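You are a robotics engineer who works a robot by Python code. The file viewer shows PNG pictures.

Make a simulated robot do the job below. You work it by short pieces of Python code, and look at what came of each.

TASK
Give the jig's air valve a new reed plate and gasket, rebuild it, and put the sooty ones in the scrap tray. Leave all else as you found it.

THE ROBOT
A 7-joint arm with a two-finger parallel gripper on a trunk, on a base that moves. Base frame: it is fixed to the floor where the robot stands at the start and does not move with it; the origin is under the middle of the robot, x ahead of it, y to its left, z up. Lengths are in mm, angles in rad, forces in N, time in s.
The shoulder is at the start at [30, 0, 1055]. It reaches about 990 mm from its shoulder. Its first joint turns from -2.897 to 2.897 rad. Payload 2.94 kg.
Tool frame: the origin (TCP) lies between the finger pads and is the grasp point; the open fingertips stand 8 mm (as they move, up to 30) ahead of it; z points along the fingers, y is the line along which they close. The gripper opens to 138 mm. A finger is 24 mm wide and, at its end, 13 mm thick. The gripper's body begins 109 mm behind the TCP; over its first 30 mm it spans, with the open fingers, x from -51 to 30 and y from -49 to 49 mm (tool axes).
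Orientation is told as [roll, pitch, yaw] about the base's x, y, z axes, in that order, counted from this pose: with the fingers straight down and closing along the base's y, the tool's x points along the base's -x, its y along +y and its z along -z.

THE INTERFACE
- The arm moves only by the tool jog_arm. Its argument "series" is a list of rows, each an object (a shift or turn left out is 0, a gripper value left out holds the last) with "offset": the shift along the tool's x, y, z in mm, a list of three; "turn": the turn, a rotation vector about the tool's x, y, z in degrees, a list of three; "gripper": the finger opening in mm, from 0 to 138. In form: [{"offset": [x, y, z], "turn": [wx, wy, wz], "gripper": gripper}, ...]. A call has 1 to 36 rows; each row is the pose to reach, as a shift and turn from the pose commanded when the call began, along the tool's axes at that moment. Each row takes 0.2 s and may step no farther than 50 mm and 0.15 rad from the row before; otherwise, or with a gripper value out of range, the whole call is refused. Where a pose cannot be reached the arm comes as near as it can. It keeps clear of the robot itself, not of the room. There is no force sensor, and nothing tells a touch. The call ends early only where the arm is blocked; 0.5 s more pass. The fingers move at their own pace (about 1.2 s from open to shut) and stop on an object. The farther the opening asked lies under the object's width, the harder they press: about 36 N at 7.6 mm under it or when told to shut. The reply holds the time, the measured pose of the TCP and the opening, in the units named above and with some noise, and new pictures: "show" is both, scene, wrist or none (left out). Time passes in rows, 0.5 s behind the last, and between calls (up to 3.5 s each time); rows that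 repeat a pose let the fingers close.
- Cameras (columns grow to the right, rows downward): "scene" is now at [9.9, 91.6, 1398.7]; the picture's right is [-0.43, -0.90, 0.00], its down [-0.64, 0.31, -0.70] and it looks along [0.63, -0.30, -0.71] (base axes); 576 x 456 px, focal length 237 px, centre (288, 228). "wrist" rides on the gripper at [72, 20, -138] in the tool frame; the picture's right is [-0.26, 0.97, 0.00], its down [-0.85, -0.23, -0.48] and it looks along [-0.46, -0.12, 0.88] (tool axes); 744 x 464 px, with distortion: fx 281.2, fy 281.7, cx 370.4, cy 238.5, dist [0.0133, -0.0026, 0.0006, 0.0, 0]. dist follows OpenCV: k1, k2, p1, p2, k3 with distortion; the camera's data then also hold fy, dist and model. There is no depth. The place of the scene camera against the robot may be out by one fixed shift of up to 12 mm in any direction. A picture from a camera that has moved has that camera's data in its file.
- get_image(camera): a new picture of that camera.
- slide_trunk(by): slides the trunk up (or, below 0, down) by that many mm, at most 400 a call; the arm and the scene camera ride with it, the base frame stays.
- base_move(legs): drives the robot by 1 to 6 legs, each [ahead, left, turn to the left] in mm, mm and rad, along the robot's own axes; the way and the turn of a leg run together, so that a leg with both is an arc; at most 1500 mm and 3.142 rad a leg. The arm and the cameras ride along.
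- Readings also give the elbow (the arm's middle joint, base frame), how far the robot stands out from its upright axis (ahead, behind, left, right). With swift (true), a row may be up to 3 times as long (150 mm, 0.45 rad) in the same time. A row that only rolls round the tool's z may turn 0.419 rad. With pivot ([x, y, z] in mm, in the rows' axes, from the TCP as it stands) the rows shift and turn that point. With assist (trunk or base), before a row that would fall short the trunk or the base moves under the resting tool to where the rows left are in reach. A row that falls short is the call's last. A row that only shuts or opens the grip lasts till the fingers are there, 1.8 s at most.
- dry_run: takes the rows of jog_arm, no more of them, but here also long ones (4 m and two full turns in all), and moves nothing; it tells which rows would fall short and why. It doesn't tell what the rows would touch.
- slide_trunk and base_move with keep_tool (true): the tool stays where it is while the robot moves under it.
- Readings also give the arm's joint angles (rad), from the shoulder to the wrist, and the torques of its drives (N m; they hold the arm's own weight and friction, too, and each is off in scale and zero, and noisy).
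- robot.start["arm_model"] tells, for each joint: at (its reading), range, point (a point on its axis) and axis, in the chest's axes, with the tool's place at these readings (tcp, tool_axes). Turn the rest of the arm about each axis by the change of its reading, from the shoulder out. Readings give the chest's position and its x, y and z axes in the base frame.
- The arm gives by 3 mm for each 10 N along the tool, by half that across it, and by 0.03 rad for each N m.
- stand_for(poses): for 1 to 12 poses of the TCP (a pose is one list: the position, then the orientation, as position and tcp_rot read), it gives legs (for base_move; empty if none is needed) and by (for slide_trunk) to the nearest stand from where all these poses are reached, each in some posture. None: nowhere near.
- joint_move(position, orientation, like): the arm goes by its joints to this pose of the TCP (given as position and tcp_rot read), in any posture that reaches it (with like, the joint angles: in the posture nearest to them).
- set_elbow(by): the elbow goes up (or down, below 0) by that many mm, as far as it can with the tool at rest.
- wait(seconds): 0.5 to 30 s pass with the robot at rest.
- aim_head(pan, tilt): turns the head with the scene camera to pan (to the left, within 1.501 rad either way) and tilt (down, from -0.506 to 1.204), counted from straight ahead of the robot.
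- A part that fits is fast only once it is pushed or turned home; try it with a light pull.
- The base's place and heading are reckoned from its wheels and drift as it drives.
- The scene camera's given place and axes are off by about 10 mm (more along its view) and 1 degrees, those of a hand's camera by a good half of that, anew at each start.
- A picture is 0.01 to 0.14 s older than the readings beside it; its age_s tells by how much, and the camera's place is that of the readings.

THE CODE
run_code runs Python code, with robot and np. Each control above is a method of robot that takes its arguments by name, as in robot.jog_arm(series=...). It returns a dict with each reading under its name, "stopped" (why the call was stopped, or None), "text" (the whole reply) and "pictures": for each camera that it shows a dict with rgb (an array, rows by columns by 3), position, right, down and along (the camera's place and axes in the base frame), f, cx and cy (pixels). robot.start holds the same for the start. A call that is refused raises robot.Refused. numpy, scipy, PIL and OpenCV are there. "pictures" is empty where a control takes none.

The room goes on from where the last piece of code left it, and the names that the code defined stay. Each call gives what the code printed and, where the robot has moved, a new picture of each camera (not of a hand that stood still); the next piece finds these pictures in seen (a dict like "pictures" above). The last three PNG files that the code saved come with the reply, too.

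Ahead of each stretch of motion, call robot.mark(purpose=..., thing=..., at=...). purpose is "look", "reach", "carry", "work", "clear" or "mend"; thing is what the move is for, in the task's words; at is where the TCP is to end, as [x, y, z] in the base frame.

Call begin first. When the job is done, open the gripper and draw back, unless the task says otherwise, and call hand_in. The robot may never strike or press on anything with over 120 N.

Request:
begin()

```text
The code runs in /workdir/runs/start0.
t: 0.0
position: [413.2, 96.8, 1109.5]
tcp_rot: [0.0, 0.002, 0.001]
finger_gap: 137.8
joint angles: [-0.279, 0.033, -0.033, 1.726, 0.002, 1.381, 0.246]
joint torques: [0.28, -10.75, 0.61, -6.81, 0.02, 0.03, -0.01]
elbow: [75.4, 12.6, 1416.0]
trunk travel left (down, up): [-275.0, 179.0]
robot x, y, heading: [3.1, -0.1, 0.004]
stands out: [465.0, 283.0, 283.0, 283.0]
chest position: [1.3, 0.9, 1054.3]
chest axes: [[1.0, 0.0, 0.0], [0.0, 1.0, 0.0], [0.0, 0.0, 1.0]]
head pan, tilt: [-0.45, 0.796]
at 0 s; pictures: scene, wrist
```

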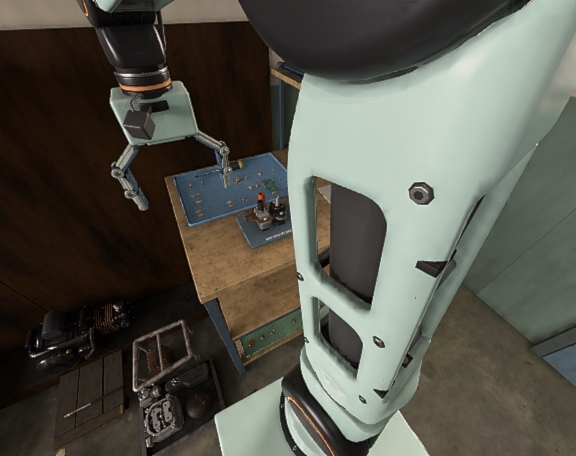

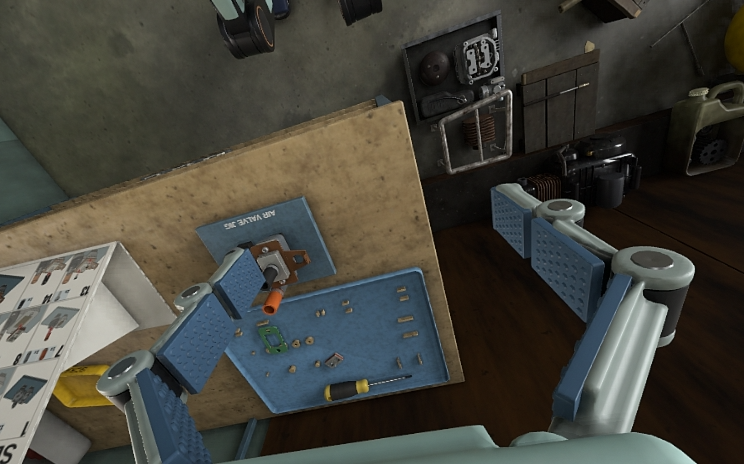

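```python
import numpy as np, cv2
from PIL import Image
s=robot.start
print(s.keys())
for k,v in s['pictures'].items():
    print(k,{a:(b if a!='rgb' else b.shape) for a,b in v.items()})
print(s['arm_model'])
def save(p,name,box=None,z=2):
    im=Image.fromarray(np.asarray(p['rgb']).astype(np.uint8))
    if box: im=im.crop(box)
    im=im.resize((int(im.width*z),int(im.height*z)),Image.LANCZOS)
    im.save(name)
save(s['pictures']['wrist'],'w.png',(0,160,480,464),3)
save(s['pictures']['scene'],'s.png',(150,120,350,320),5)
```

```text
dict_keys(['stopped', 'text', 't', 'position', 'tcp_rot', 'finger_gap', 'joint angles', 'joint torques', 'elbow', 'trunk travel left (down, up)', 'robot x, y, heading', 'stands out', 'chest position', 'chest axes', 'head pan, tilt', 'pictures', 'arm_model'])
scene {'position': array([   9.9,   91.6, 1398.7]), 'right': array([-0.4347, -0.9006,  0.    ]), 'down': array([-0.6432,  0.3105, -0.6999]), 'along': array([ 0.6303, -0.3043, -0.7143]), 'f': 237.3, 'cx': 288.0, 'cy': 228.0, 'age_s': 0.094, 'rgb': (456, 576, 3)}
wrist {'position': array([ 341.5,  116.9, 1248.4]), 'right': array([0.2615, 0.9652, 0.0011]), 'down': array([ 0.8487, -0.2305,  0.4759]), 'along': array([ 0.4597, -0.1235, -0.8794]), 'f': 281.2, 'cx': 370.4, 'cy': 238.5, 'fy': 281.7, 'dist': array([ 0.0133, -0.0026,  0.0006,  0.    ,  0.    ]), 'model': 'radial', 'age_s': 0.092, 'rgb': (464, 744, 3)}
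{'at': [-0.27855, 0.03368, -0.03246, 1.72648, 0.00122, 1.38143, 0.24574], 'range': [[-2.86234, 2.86234], [-1.46608, 2.05949], [-2.56563, 2.56563], [0.03491, 2.56563], [-2.86234, 2.86234], [-2.00713, 2.00713], [-3.00197, 3.00197]], 'point': [[30.0, 0.0, -140.0], [30.0, 0.0, 0.0], [33.5, 1.0, 107.9], [74.8, 11.7, 358.6], [187.8, 40.0, 371.1], [414.5, 96.9, 326.3], [414.5, 96.9, 256.3]], 'axis': [[0.0, 0.0, -1.0], [-0.2749, 0.9615, 0.0], [0.0325, 0.0093, 0.9994], [-0.2436, 0.9699, -0.0011], [0.9526, 0.239, -0.1883], [-0.2434, 0.9699, 0.0002], [0.0, 0.0002, -1.0]], 'slides': [False, False, False, False, False, False, False], 'tcp': [414.5, 97.0, 54.3], 'tool_axes': [[-1.0, -0.0001, 0.0], [-0.0001, 1.0, 0.0002], [0.0, 0.0002, -1.0]]}
at 0 s; pictures: w.png, s.png
```

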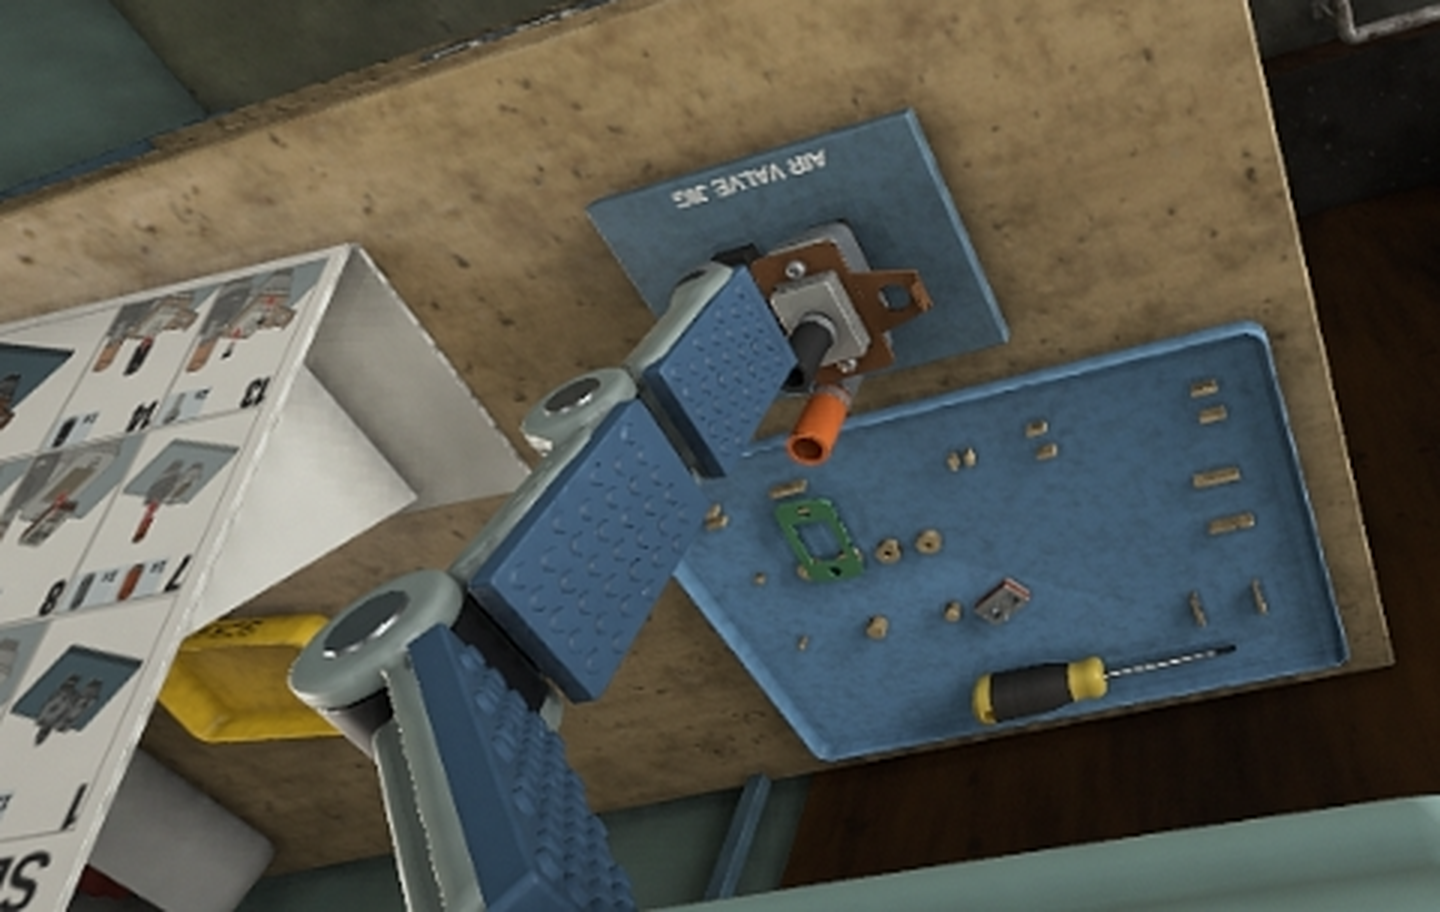

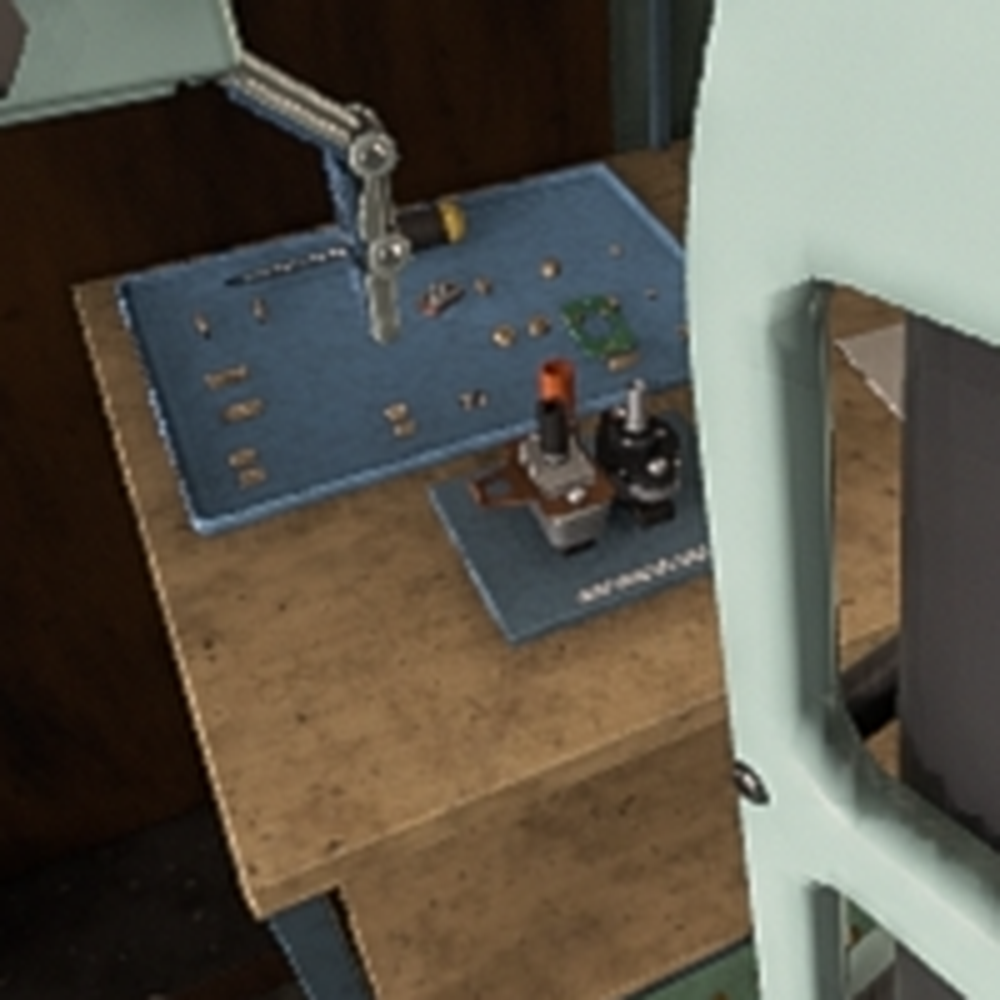

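```python
from scipy.spatial.transform import Rotation as Rot
def ray(p,u,v):
    if 'dist' in p:
        K=np.array([[p['f'],0,p['cx']],[0,p['fy'],p['cy']],[0,0,1.]])
        x,y=cv2.undistortPoints(np.array([[[u,v]]],float),K,np.array(p['dist'],float))[0,0]
    else:
        x=(u-p['cx'])/p['f']; y=(v-p['cy'])/p['f']
    d=x*np.array(p['right'])+y*np.array(p['down'])+np.array(p['along'])
    return np.array(p['position'],float),d/np.linalg.norm(d)
def proj(p,X):
    X=np.atleast_2d(np.array(X,float))-np.array(p['position'])
    c=np.stack([X@np.array(p['right']),X@np.array(p['down']),X@np.array(p['along'])],1)
    x=c[:,0]/c[:,2]; y=c[:,1]/c[:,2]
    if 'dist' in p:
        k1,k2,p1,p2,k3=p['dist']; r2=x*x+y*y; g=1+k1*r2+k2*r2*r2+k3*r2**3
        x,y=x*g+2*p1*x*y+p2*(r2+2*x*x), y*g+p1*(r2+2*y*y)+2*p2*x*y
    return np.stack([p['f']*x+p['cx'],p.get('fy',p['f'])*y+p['cy']],1)
def tri(*obs):
    A=np.zeros((3,3));b=np.zeros(3);rs=[]
    for p,u,v in obs:
        o,d=ray(p,u,v);M=np.eye(3)-np.outer(d,d);A+=M;b+=M@o;rs.append((o,M))
    X=np.linalg.solve(A,b)
    return X.round(1),[round(float(np.linalg.norm(M@(X-o))),1) for o,M in rs]
def onz(p,u,v,z):
    o,d=ray(p,u,v);return (o+d*(z-o[2])/d[2]).round(1)
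S0=s['pictures']['scene'];W0=s['pictures']['wrist']
print(tri((S0,236,217.4),(W0,336,273.3)))
print(tri((S0,252.6,248),(W0,304,196.7)))
print('orange',tri((S0,150+556/5,120+368/5),(W0,808/3,160+447/3)))
print('bench corner',tri((S0,150+75/5,120+287/5),(W0,1392/3,160+662/3)))
print('bench corner',tri((S0,150+250/5,120+893/5),(W0,402,101)))
print('reed',tri((S0,150+440/5,120+297/5),(W0,1002/3,160+602/3)))
print('gasket',tri((S0,150+597/5,120+325/5),(W0,818/3,160+540/3)))
for n,uv in dict(sheetcorner=(118,241),sheetfoot=(177,320),yellow=(85,385),trayc=(274,413)).items(): print(n,onz(W0,*uv,850))
```

```text
(array([5.738e+02, 1.000e-01, 8.891e+02]), [1.4, 1.4])
(array([449.6,  -8.2, 869.1]), [1.4, 1.4])
orange (array([562. , -84.7, 959.4]), [1.3, 1.3])
bench corner (array([734.4, 155.6, 988. ]), [6.3, 6.3])
bench corner (array([368.3, 158.1, 848. ]), [6.3, 6.3])
reed (array([748.3, -61.9, 903.8]), [1.1, 1.1])
gasket (array([ 683.7, -158. ,  890.2]), [1.6, 1.6])
sheetcorner [ 447.9 -330.5  850. ]
sheetfoot [ 622.6 -338.   850. ]
yellow [ 737.5 -639.3  850. ]
trayc [ 947.3 -286.2  850. ]
at 0 s; pictures: none, as the robot has not moved
```

```python
def onplane(p,u,v,P0,n):
    o,d=ray(p,u,v);n=np.array(n,float);return (o+d*((np.array(P0)-o)@n)/(d@n)).round(1)
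for z in (860,870,880):
    a=onz(W0,118,241,z);b=onz(W0,177,320,z);c=onz(W0,0,270,z)
    print(z,a,b,c)
    n=np.cross(b-a,[0,0,1])
    print('  edge',onplane(W0,30,464,a,n),onplane(W0,66,370,a,n))
    print('  bench',onz(W0,402,101,z),onz(W0,464,381,z),onz(W0,0,228,z), 'plate',onz(W0,304,196.7,z+8),onz(W0,336,273,z+8),onz(W0,196,228,z+8))
    print('  yellow',onz(W0,67,407,z+30),onz(W0,108,367,z+30),onz(W0,55,388,z+30))
save(W0,'w.png',(0,220,200,464),5)
```

```text
860 [ 445.3 -319.2  860. ] [ 615.6 -326.6  860. ] [ 441.3 -539.6  860. ]
  edge [ 589.7 -325.5 1094.1] [ 540.9 -323.4 1017.2]
  bench [368.  150.8 860. ] [932.5 165.6 860. ] [ 379.7 -474.   860. ] plate [450.4 -10.  868. ] [587.7  -8.  868. ] [ 454.4 -184.2  868. ]
  yellow [ 748.1 -650.4  890. ] [ 664.7 -484.4  890. ] [ 689.5 -626.3  890. ]
870 [ 442.6 -308.   870. ] [ 608.5 -315.1  870. ] [ 438.8 -522.7  870. ]
  edge [ 583.3 -314.  1098.1] [ 535.7 -312.  1023.1]
  bench [367.3 149.9 870. ] [917.3 164.3 870. ] [ 378.7 -458.8  870. ] plate [447.6  -6.7 878. ] [581.2  -4.7 878. ] [ 451.5 -176.3  878. ]
  yellow [ 736.8 -629.   900. ] [ 655.6 -467.6  900. ] [ 679.8 -605.5  900. ]
880 [ 439.9 -296.8  880. ] [ 601.4 -303.7  880. ] [ 436.2 -505.8  880. ]
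  edge [ 576.9 -302.7 1102.1] [ 530.6 -300.7 1029.1]
  bench [366.6 149.  880. ] [902.1 163.1 880. ] [ 377.7 -443.6  880. ] plate [444.7  -3.3 888. ] [574.8  -1.5 888. ] [ 448.5 -168.4  888. ]
  yellow [ 725.4 -607.6  910. ] [ 646.6 -450.8  910. ] [ 670.1 -584.8  910. ]
at 0 s; pictures: w.png
```

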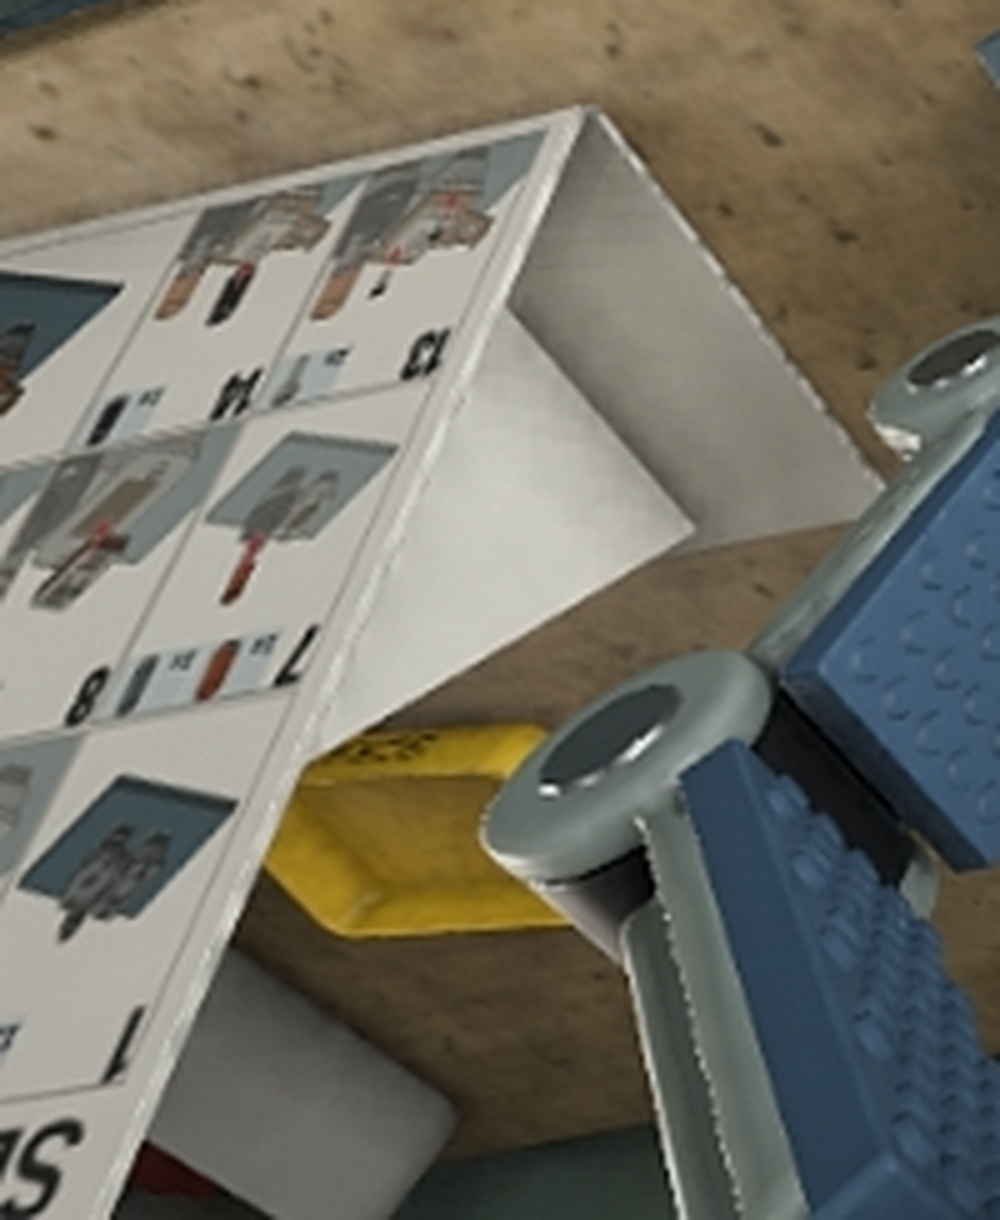

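```python
R0=np.diag([-1.,1,-1])
def Rof(rpy): return Rot.from_euler('xyz',rpy).as_matrix()@R0
def rpyof(R): return Rot.from_matrix(R@R0.T).as_euler('xyz')
def Rd(yaw=0,pitch=0,roll=0): return Rof(np.radians([roll,pitch,yaw]))
class St: pass
st=St(); st.p=np.array(s['position'],float); st.R=Rof([0,0,0]); st.g=138; st.last=s
LOG=[]
def keep(r,tag):
    for k,p in r['pictures'].items():
        p=dict(p);p['tcp']=np.array(r['position'],float);p['R']=Rof(r['tcp_rot']);p['tag']=tag;p['cam']=k;p['gap']=r['finger_gap']
        LOG.append(p)
        if k=='wrist': st.W=p
        else: st.S=p
keep(s,'start')
def path(wps,v=40,w=0.12,ease=True,p0=None,R0_=None,g0=None,blend=0):
    """wps: list of (pos,R,grip); returns list of (pos,R,grip) rows"""
    P=[st.p if p0 is None else p0];Rs=[st.R if R0_ is None else R0_];G=[st.g if g0 is None else g0]
    for wp in wps:
        P.append(np.array(wp[0],float));Rs.append(Rs[-1] if len(wp)<2 or wp[1] is None else wp[1]);G.append(G[-1] if len(wp)<3 or wp[2] is None else wp[2])
    rows=[]
    for i in range(1,len(P)):
        vv=wps[i-1][3] if len(wps[i-1])>3 else v
        rv=Rot.from_matrix(Rs[i-1].T@Rs[i]).as_rotvec()
        n=max(1,int(np.ceil(max(np.linalg.norm(P[i]-P[i-1])/vv,np.linalg.norm(rv)/w)-1e-6)))
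        for k in range(1,n+1):
            t=k/n
            rows.append((P[i-1]+t*(P[i]-P[i-1]),Rs[i-1]@Rot.from_rotvec(rv*t).as_matrix(),G[i]))
    return rows
def ser(rows):
    return [dict(offset=[float(x) for x in st.R.T@(p-st.p)],turn=[float(x) for x in np.degrees(Rot.from_matrix(st.R.T@R).as_rotvec())],gripper=float(g)) for p,R,g in rows]
def run(rows,show='both',tag='',**kw):
    r=None
    while rows:
        ch,rows=rows[:36],rows[36:]
        r=robot.jog_arm(series=ser(ch),show=show if not rows else 'none',**kw)
        st.p,st.R,st.g=ch[-1][0].copy(),ch[-1][1].copy(),ch[-1][2]; st.last=r
        if r['stopped']:
            print('STOPPED',r['stopped'],r['text']); st.p=np.array(r['position'],float); st.R=Rof(r['tcp_rot']); break
    keep(r,tag)
    e=np.array(r['position'])-st.p
    print('t',r['t'],'pos',r['position'],'err',e.round(1),'rot',np.degrees(r['tcp_rot']).round(1),'rerr',np.degrees(Rot.from_matrix(Rof(r['tcp_rot'])@st.R.T).as_rotvec()).round(2),'gap',r['finger_gap'],'\n  q',r['joint angles'],'tq',r['joint torques'],'log',len(LOG)-1)
    return r
def go(*wps,show='both',tag='',v=40,w=0.12,**kw): return run(path(list(wps),v=v,w=w),show=show,tag=tag,**kw)
def dry(*wps,v=40,w=0.12):
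    rows=path(list(wps),v=v,w=w)
    if len(rows)>36: rows=[rows[int(i)] for i in np.linspace(0,len(rows)-1,36)]
    r=robot.dry_run(series=ser(rows));print(r['text'])
Rt=Rof(s['tcp_rot'])
CAMP=Rt.T@(W0['position']-np.array(s['position'])); CAMR=Rt.T@np.stack([W0['right'],W0['down'],W0['along']],1)
print(CAMP,CAMR)
def pose_for_cam(C,along,right):
    a=np.array(along,float);a/=np.linalg.norm(a);r=np.array(right,float);r-=a*(r@a);r/=np.linalg.norm(r);d=np.cross(a,r)
    R=np.stack([r,d,a],1)@CAMR.T
    R=Rot.from_matrix(R).as_matrix()
    return np.array(C)-R@CAMP,R
an=np.radians(68)
p,R=pose_for_cam([282,-535,1147],[np.sin(an),0,-np.cos(an)],[0,1,0])
print(p,np.degrees(rpyof(R)))
dry((p,R,138))
```

```text
[  71.95752061   20.17168994 -138.75636257] [[-0.26246234 -0.84751558 -0.46133415]
 [ 0.96493802 -0.23134858 -0.12395964]
 [-0.00162493 -0.47759599  0.87847909]]
[ 427.8875591  -535.80707896 1087.38222811] [-12.28127415 -37.80774658  19.40235438]
every row is in reach
at 0 s; pictures: scene, wrist
```

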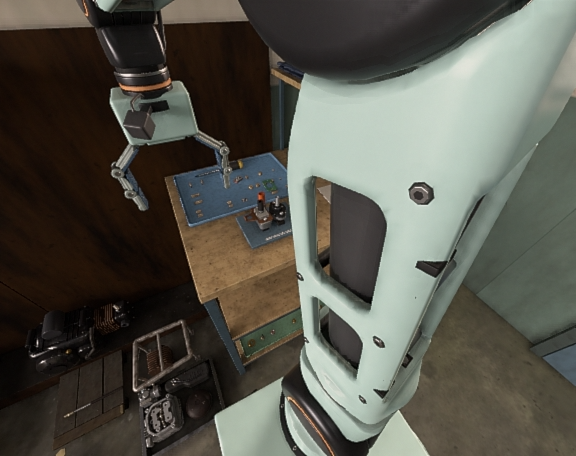

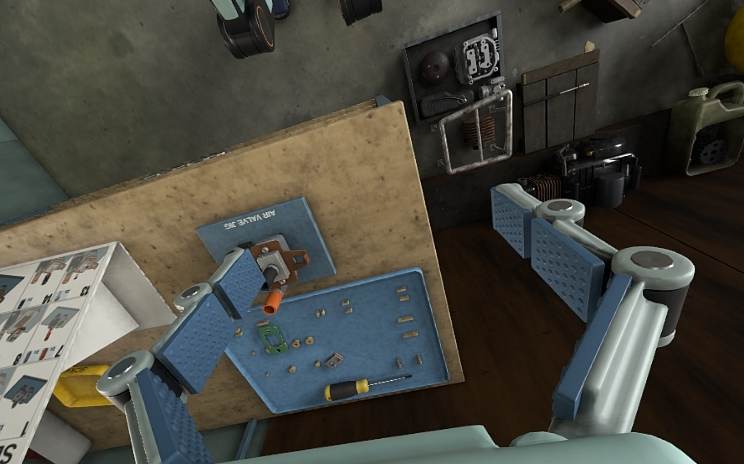

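```python
robot.mark(purpose='look',thing='service sheet for the air valve',at=[float(x) for x in p])
r=go((p,R,138),v=45,tag='sheet')
im=Image.fromarray(st.W['rgb']).rotate(180).resize((744*2,464*2),Image.LANCZOS);im.save('w.png')
```

```text
t 3.5 pos [428.0, -535.7, 1086.5] err [ 0.1  0.1 -0.9] rot [-12.  -37.5  19.5] rerr [0.12 0.4  0.27] gap 137.8 
  q [0.848, 0.663, -0.574, 1.159, 1.037, 1.33, -1.789] tq [0.05, -19.93, -1.63, -6.57, 1.11, -0.1, -0.02] log 3
at 4 s; pictures: scene, wrist, w.png
```

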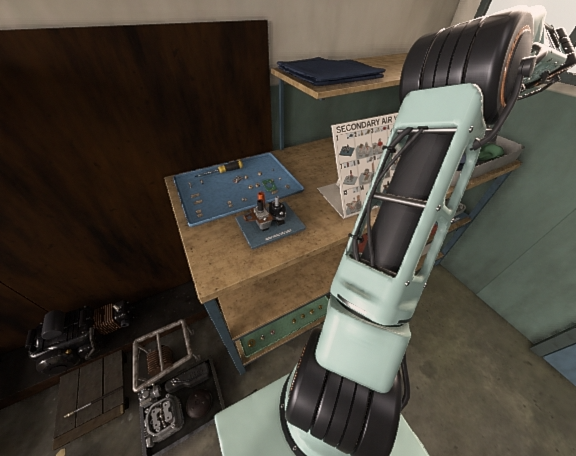

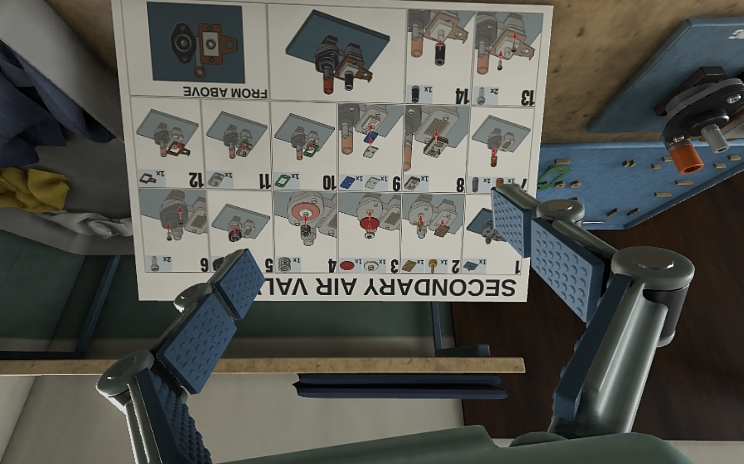

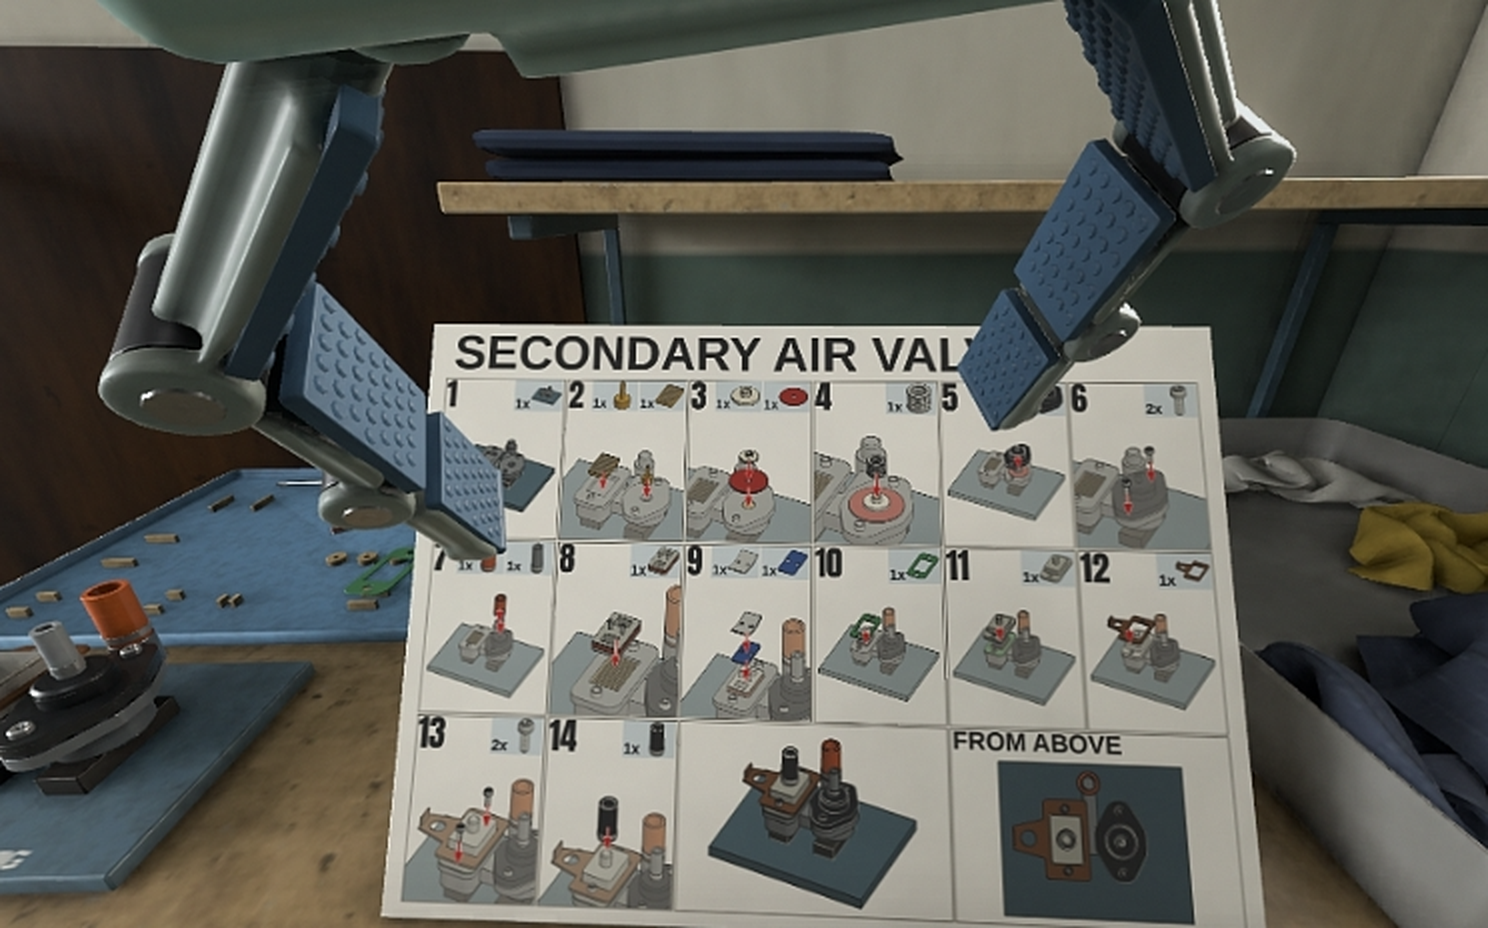

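```python
def snap(cam='wrist',n=4,tag='snap'):
    ims=[];rs=[]
    for i in range(n):
        r=robot.get_image(camera=cam);ims.append(r['pictures'][cam]['rgb'].astype(float));rs.append(r)
    p=dict(r['pictures'][cam]);p['rgb']=np.mean(ims,0).round().astype(np.uint8)
    for k in ('position','right','down','along'): p[k]=np.mean([x['pictures'][cam][k] for x in rs],0)
    if 'position' in r:
        p['tcp']=np.mean([x['position'] for x in rs],0);p['R']=Rot.from_matrix([Rof(x['tcp_rot']) for x in rs]).mean().as_matrix();p['gap']=r['finger_gap']
    p['tag']=tag;p['cam']=cam;LOG.append(p)
    if cam=='wrist': st.W=p
    else: st.S=p
    print('snap',cam,'log',len(LOG)-1, p.get('tcp'))
    return p
Wsheet=snap(n=6)
def saver(p,name,box,z):
    im=Image.fromarray(p['rgb']).crop(box).rotate(180);im.resize((int(im.width*z),int(im.height*z)),Image.BICUBIC).save(name)
saver(Wsheet,'a.png',(330,100,480,195),10)
saver(Wsheet,'b.png',(130,95,340,195),7)
saver(Wsheet,'c.png',(135,0,550,110),4)
```

```text
snap wrist log 4 None
at 4 s; pictures: a.png, b.png, c.png
```

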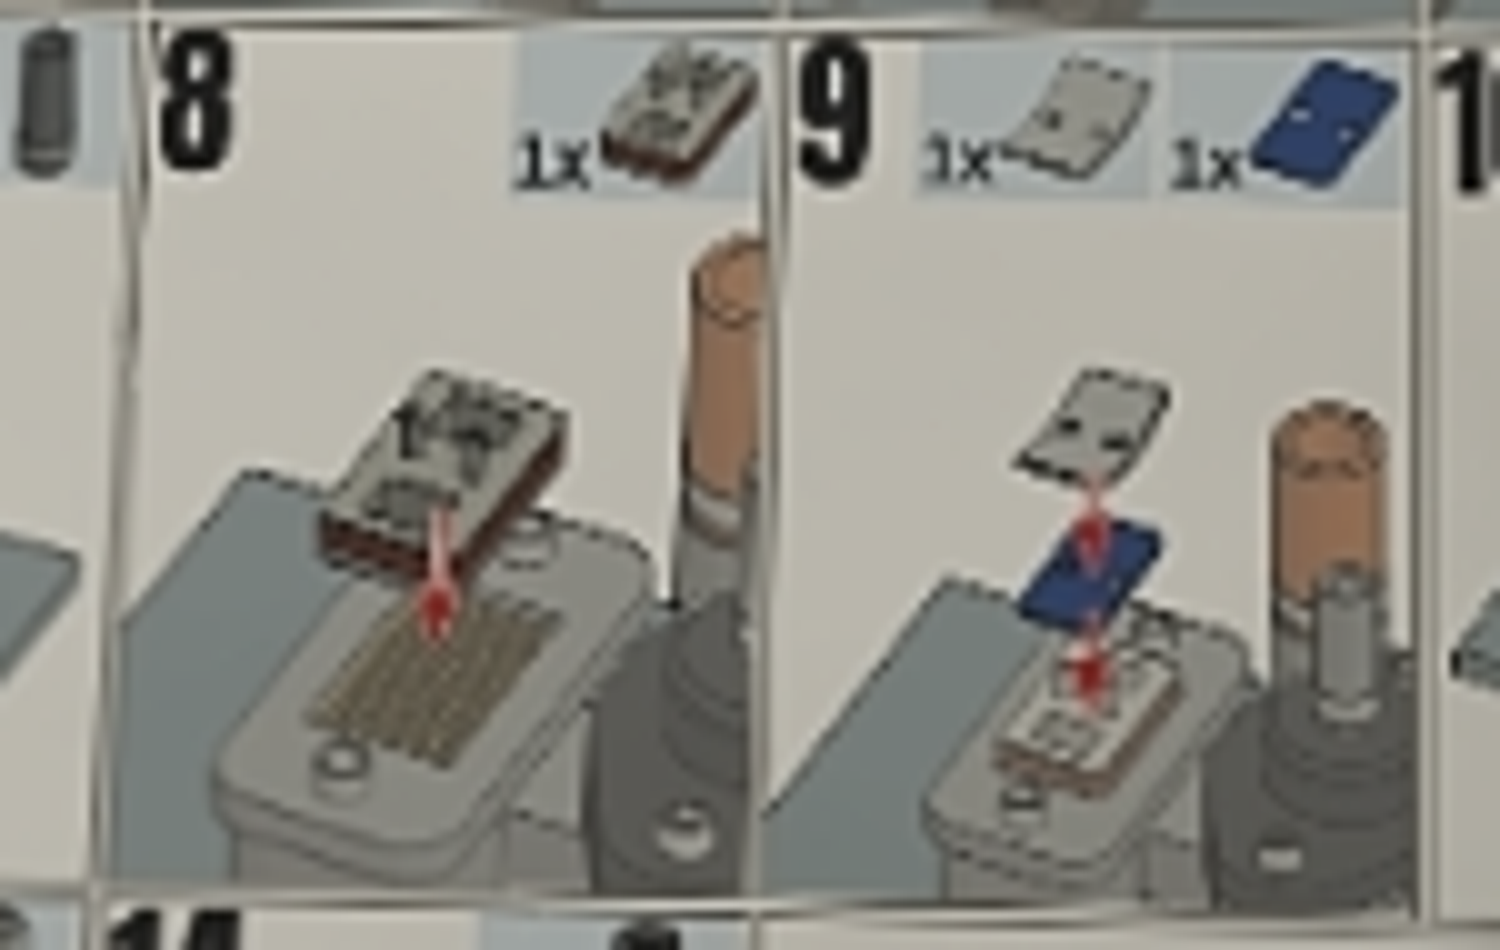

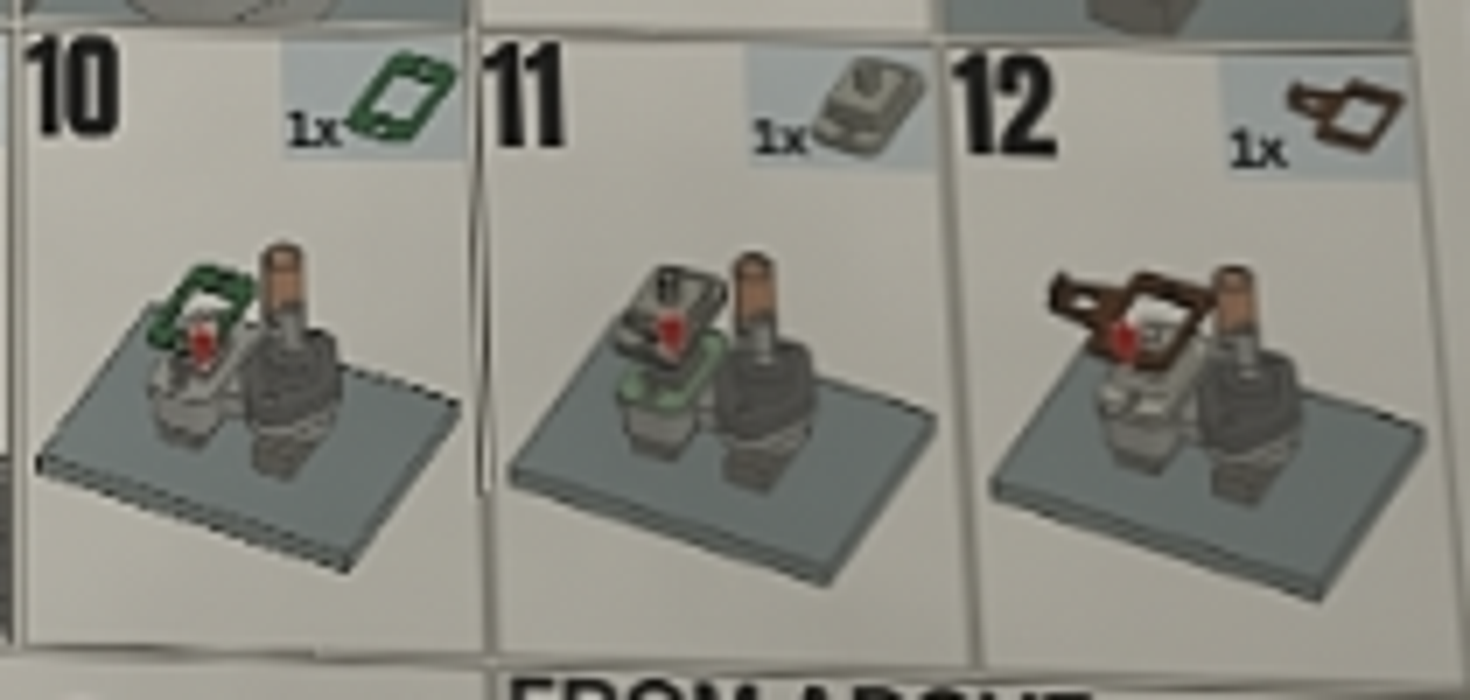

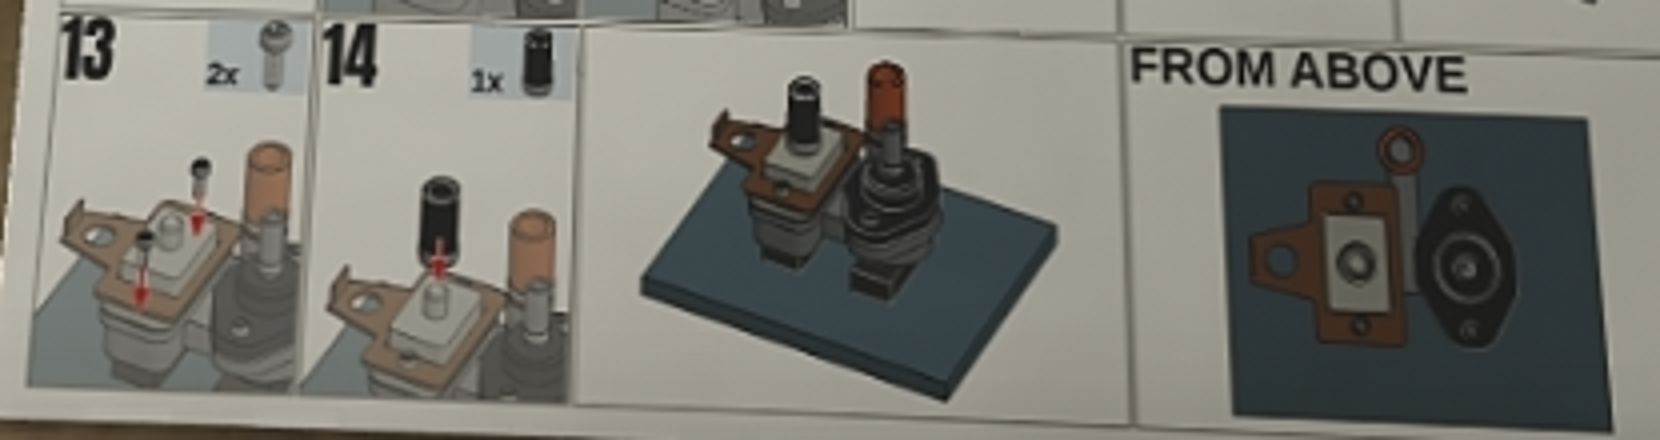

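```python
Wsheet['tcp']=np.array(st.last['position']);Wsheet['R']=Rof(st.last['tcp_rot'])
r=robot.get_image(camera='scene');print(r['text'], r.keys())
S1=snap('scene',6)
save(S1,'a.png',(160,140,330,270),8)
saver(Wsheet,'b.png',(520,0,744,250),5)
saver(Wsheet,'c.png',(135,185,530,280),4)
```

```text
taken dict_keys(['stopped', 'text', 'taken', 'pictures'])
snap scene log 5 None
at 4 s; pictures: a.png, b.png, c.png
```

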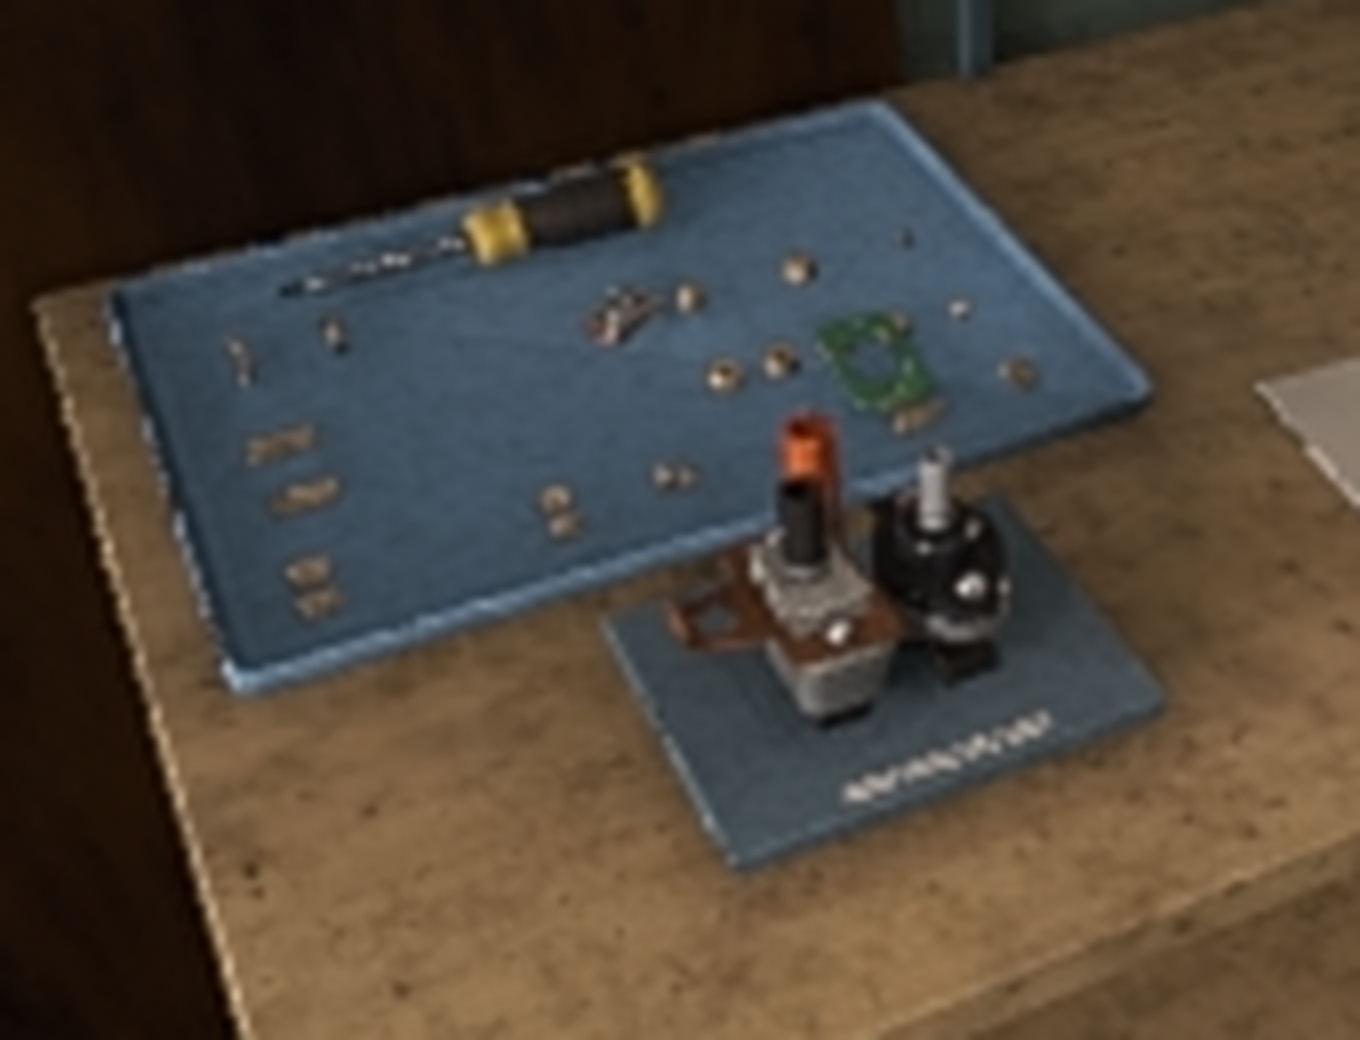

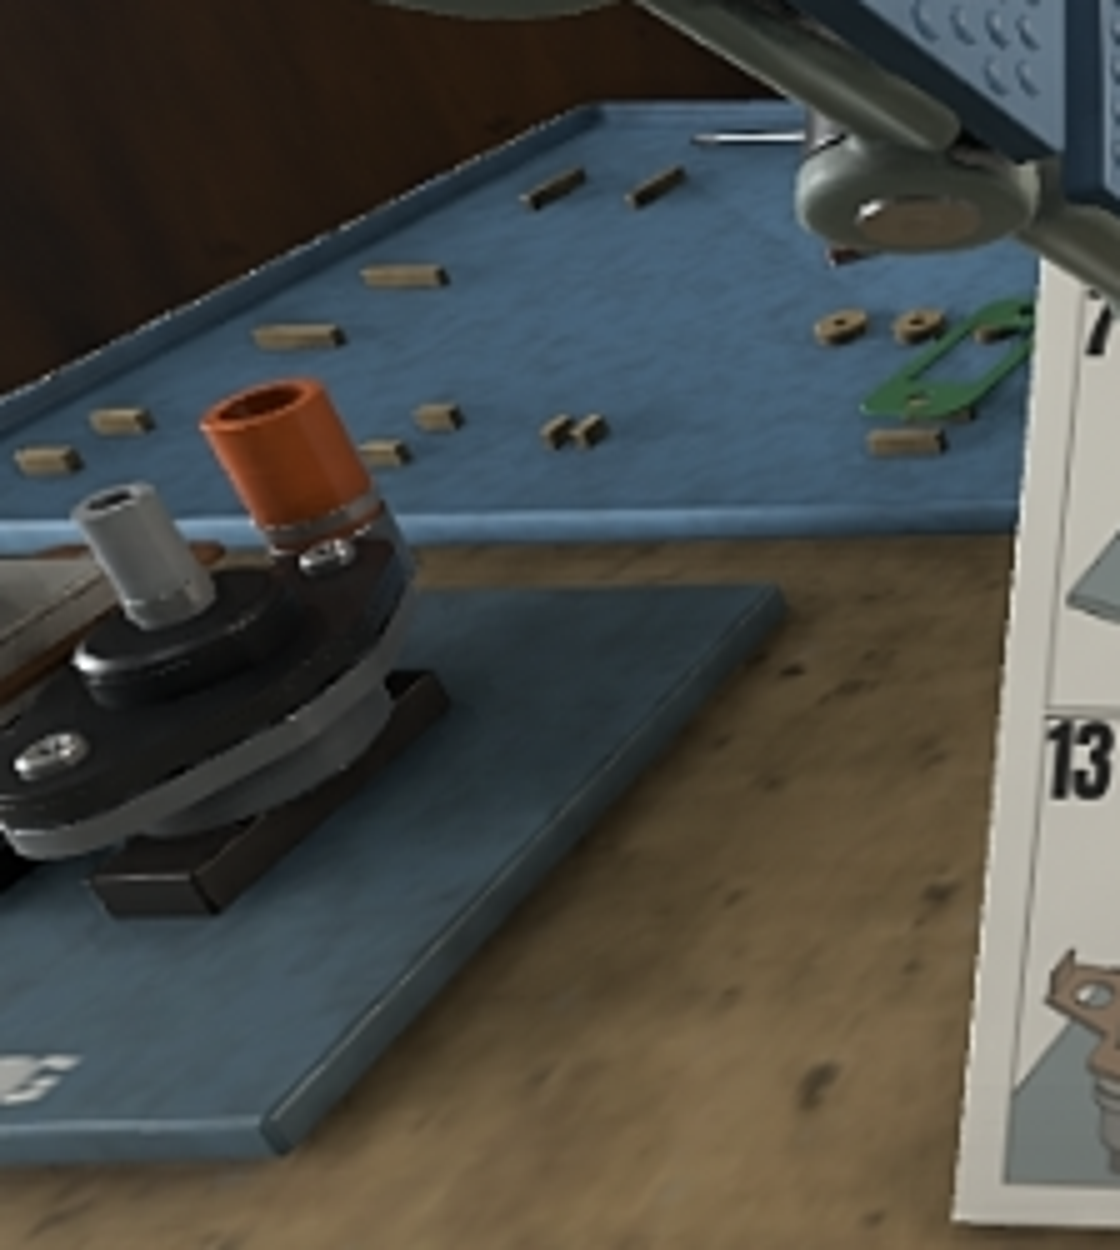

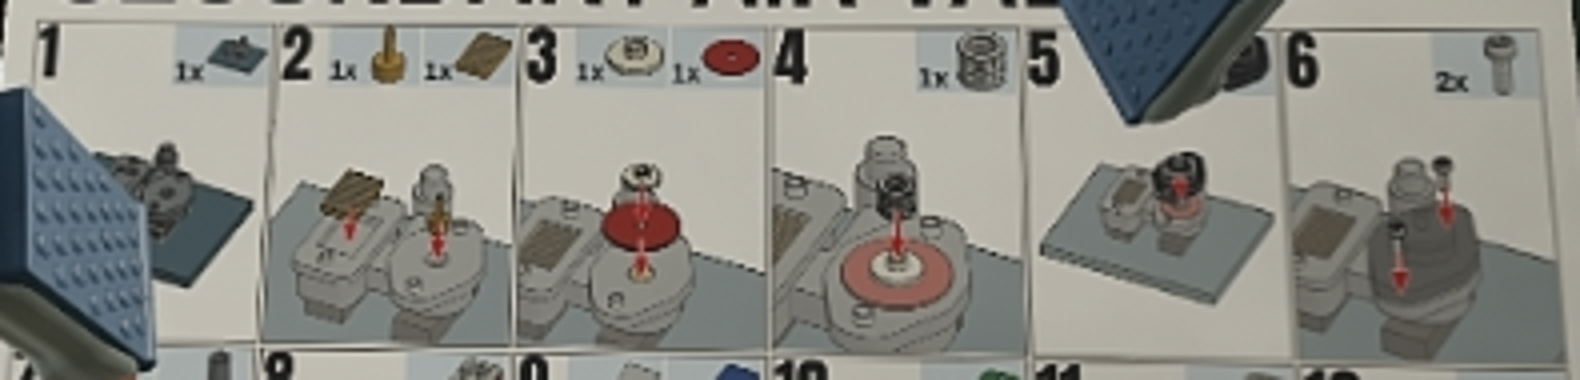

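```python
def sc(x,y): return (S1,160+x/8,140+y/8)
def ws(x,y): return (Wsheet,744-x/5,250-y/5)
def w0(x,y): return (W0,x/3,160+y/3)
print('orange',tri(sc(806,432),ws(265,405),w0(808,447)))
print('orange w',tri(ws(265,405),w0(808,447)))
print('black',tri(sc(797,497),w0(800,378)))
print('pipe',tri(sc(935,458),ws(112,497)))
print('screw rest1',tri(ws(840,322),w0(929,541)),tri(ws(920,320),w0(888,550)))
print('plate corner',tri(ws(262,1122),w0(588,205)))
print('tray corner',tri(ws(597,105),w0(1345,660)))
print('tip',tri(ws(693,139),w0(1235,650)))
print('rest',tri(ws(405,271),w0(1231,524)),tri(ws(298,331),w0(1216,479)))
print('handle',tri(sc(655,190),w0(978,700)))
```

```text
orange (array([ 596. , -104.3,  920.9]), [12.0, 6.0, 8.1])
orange w (array([ 591.4, -111.3,  918.4]), [0.5, 0.5])
black (array([519. , -64.4, 967.1]), [0.7, 0.7])
pipe (array([ 547.3, -131.1,  932.9]), [6.7, 6.7])
screw rest1 (array([ 756.9, -125.7,  834.8]), [0.8, 0.8]) (array([ 757.9, -156.5,  834.8]), [1.0, 1.0])
plate corner (array([ 464.2, -209.4,  836.5]), [0.1, 0.1])
tray corner (array([954.7, 134.3, 838.7]), [1.3, 1.3])
tip (array([919.6,  56.8, 837.9]), [0.6, 0.6])
rest (array([793.4,  79.3, 836.5]), [0.4, 0.4]) (array([749.6,  78.1, 836.6]), [0.2, 0.2])
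handle (array([ 819.2, -101.1,  916.9]), [3.4, 3.4])
at 4 s; pictures: none, as the robot has not moved
```

```python
save(S1,'a.png',(160,220,460,456),4)
save(W0,'b.png',(150,0,450,160),4)
print(onz(W0,402,101,830),onz(W0,464,381,830),onz(W0,0,228,830))
print('scene bench corner',onz(S1,200,298.6,830),onz(S1,165,177.4,830), 'leg foot',onz(S1,241,373,0),onz(S1,246,368,0))
for t in ([850,-100,860],[830,-80,865],[920,-80,865],[780,-180,865],[700,-560,900]):
    r=robot.stand_for(poses=[t+[0,0,0]]);print(t,r['text'])
```

```text
[370.  153.4 830. ] [978.2 169.4 830. ] [ 382.6 -519.7  830. ]
scene bench corner [379.4 167.1 830. ] [1008.2  188.8  830. ] leg foot [405.8 169.8   0. ] [416.5 139.1   0. ]
[850, -100, 860] legs: None
by: None
[830, -80, 865] legs: None
by: None
[920, -80, 865] legs: None
by: None
[780, -180, 865] legs: [[75.0, -150.0, 0.0]]
by: 100.0
[700, -560, 900] legs: [[75.0, -525.0, 0.0]]
by: 100.0
at 4 s; pictures: scene, wrist, a.png, b.png
```

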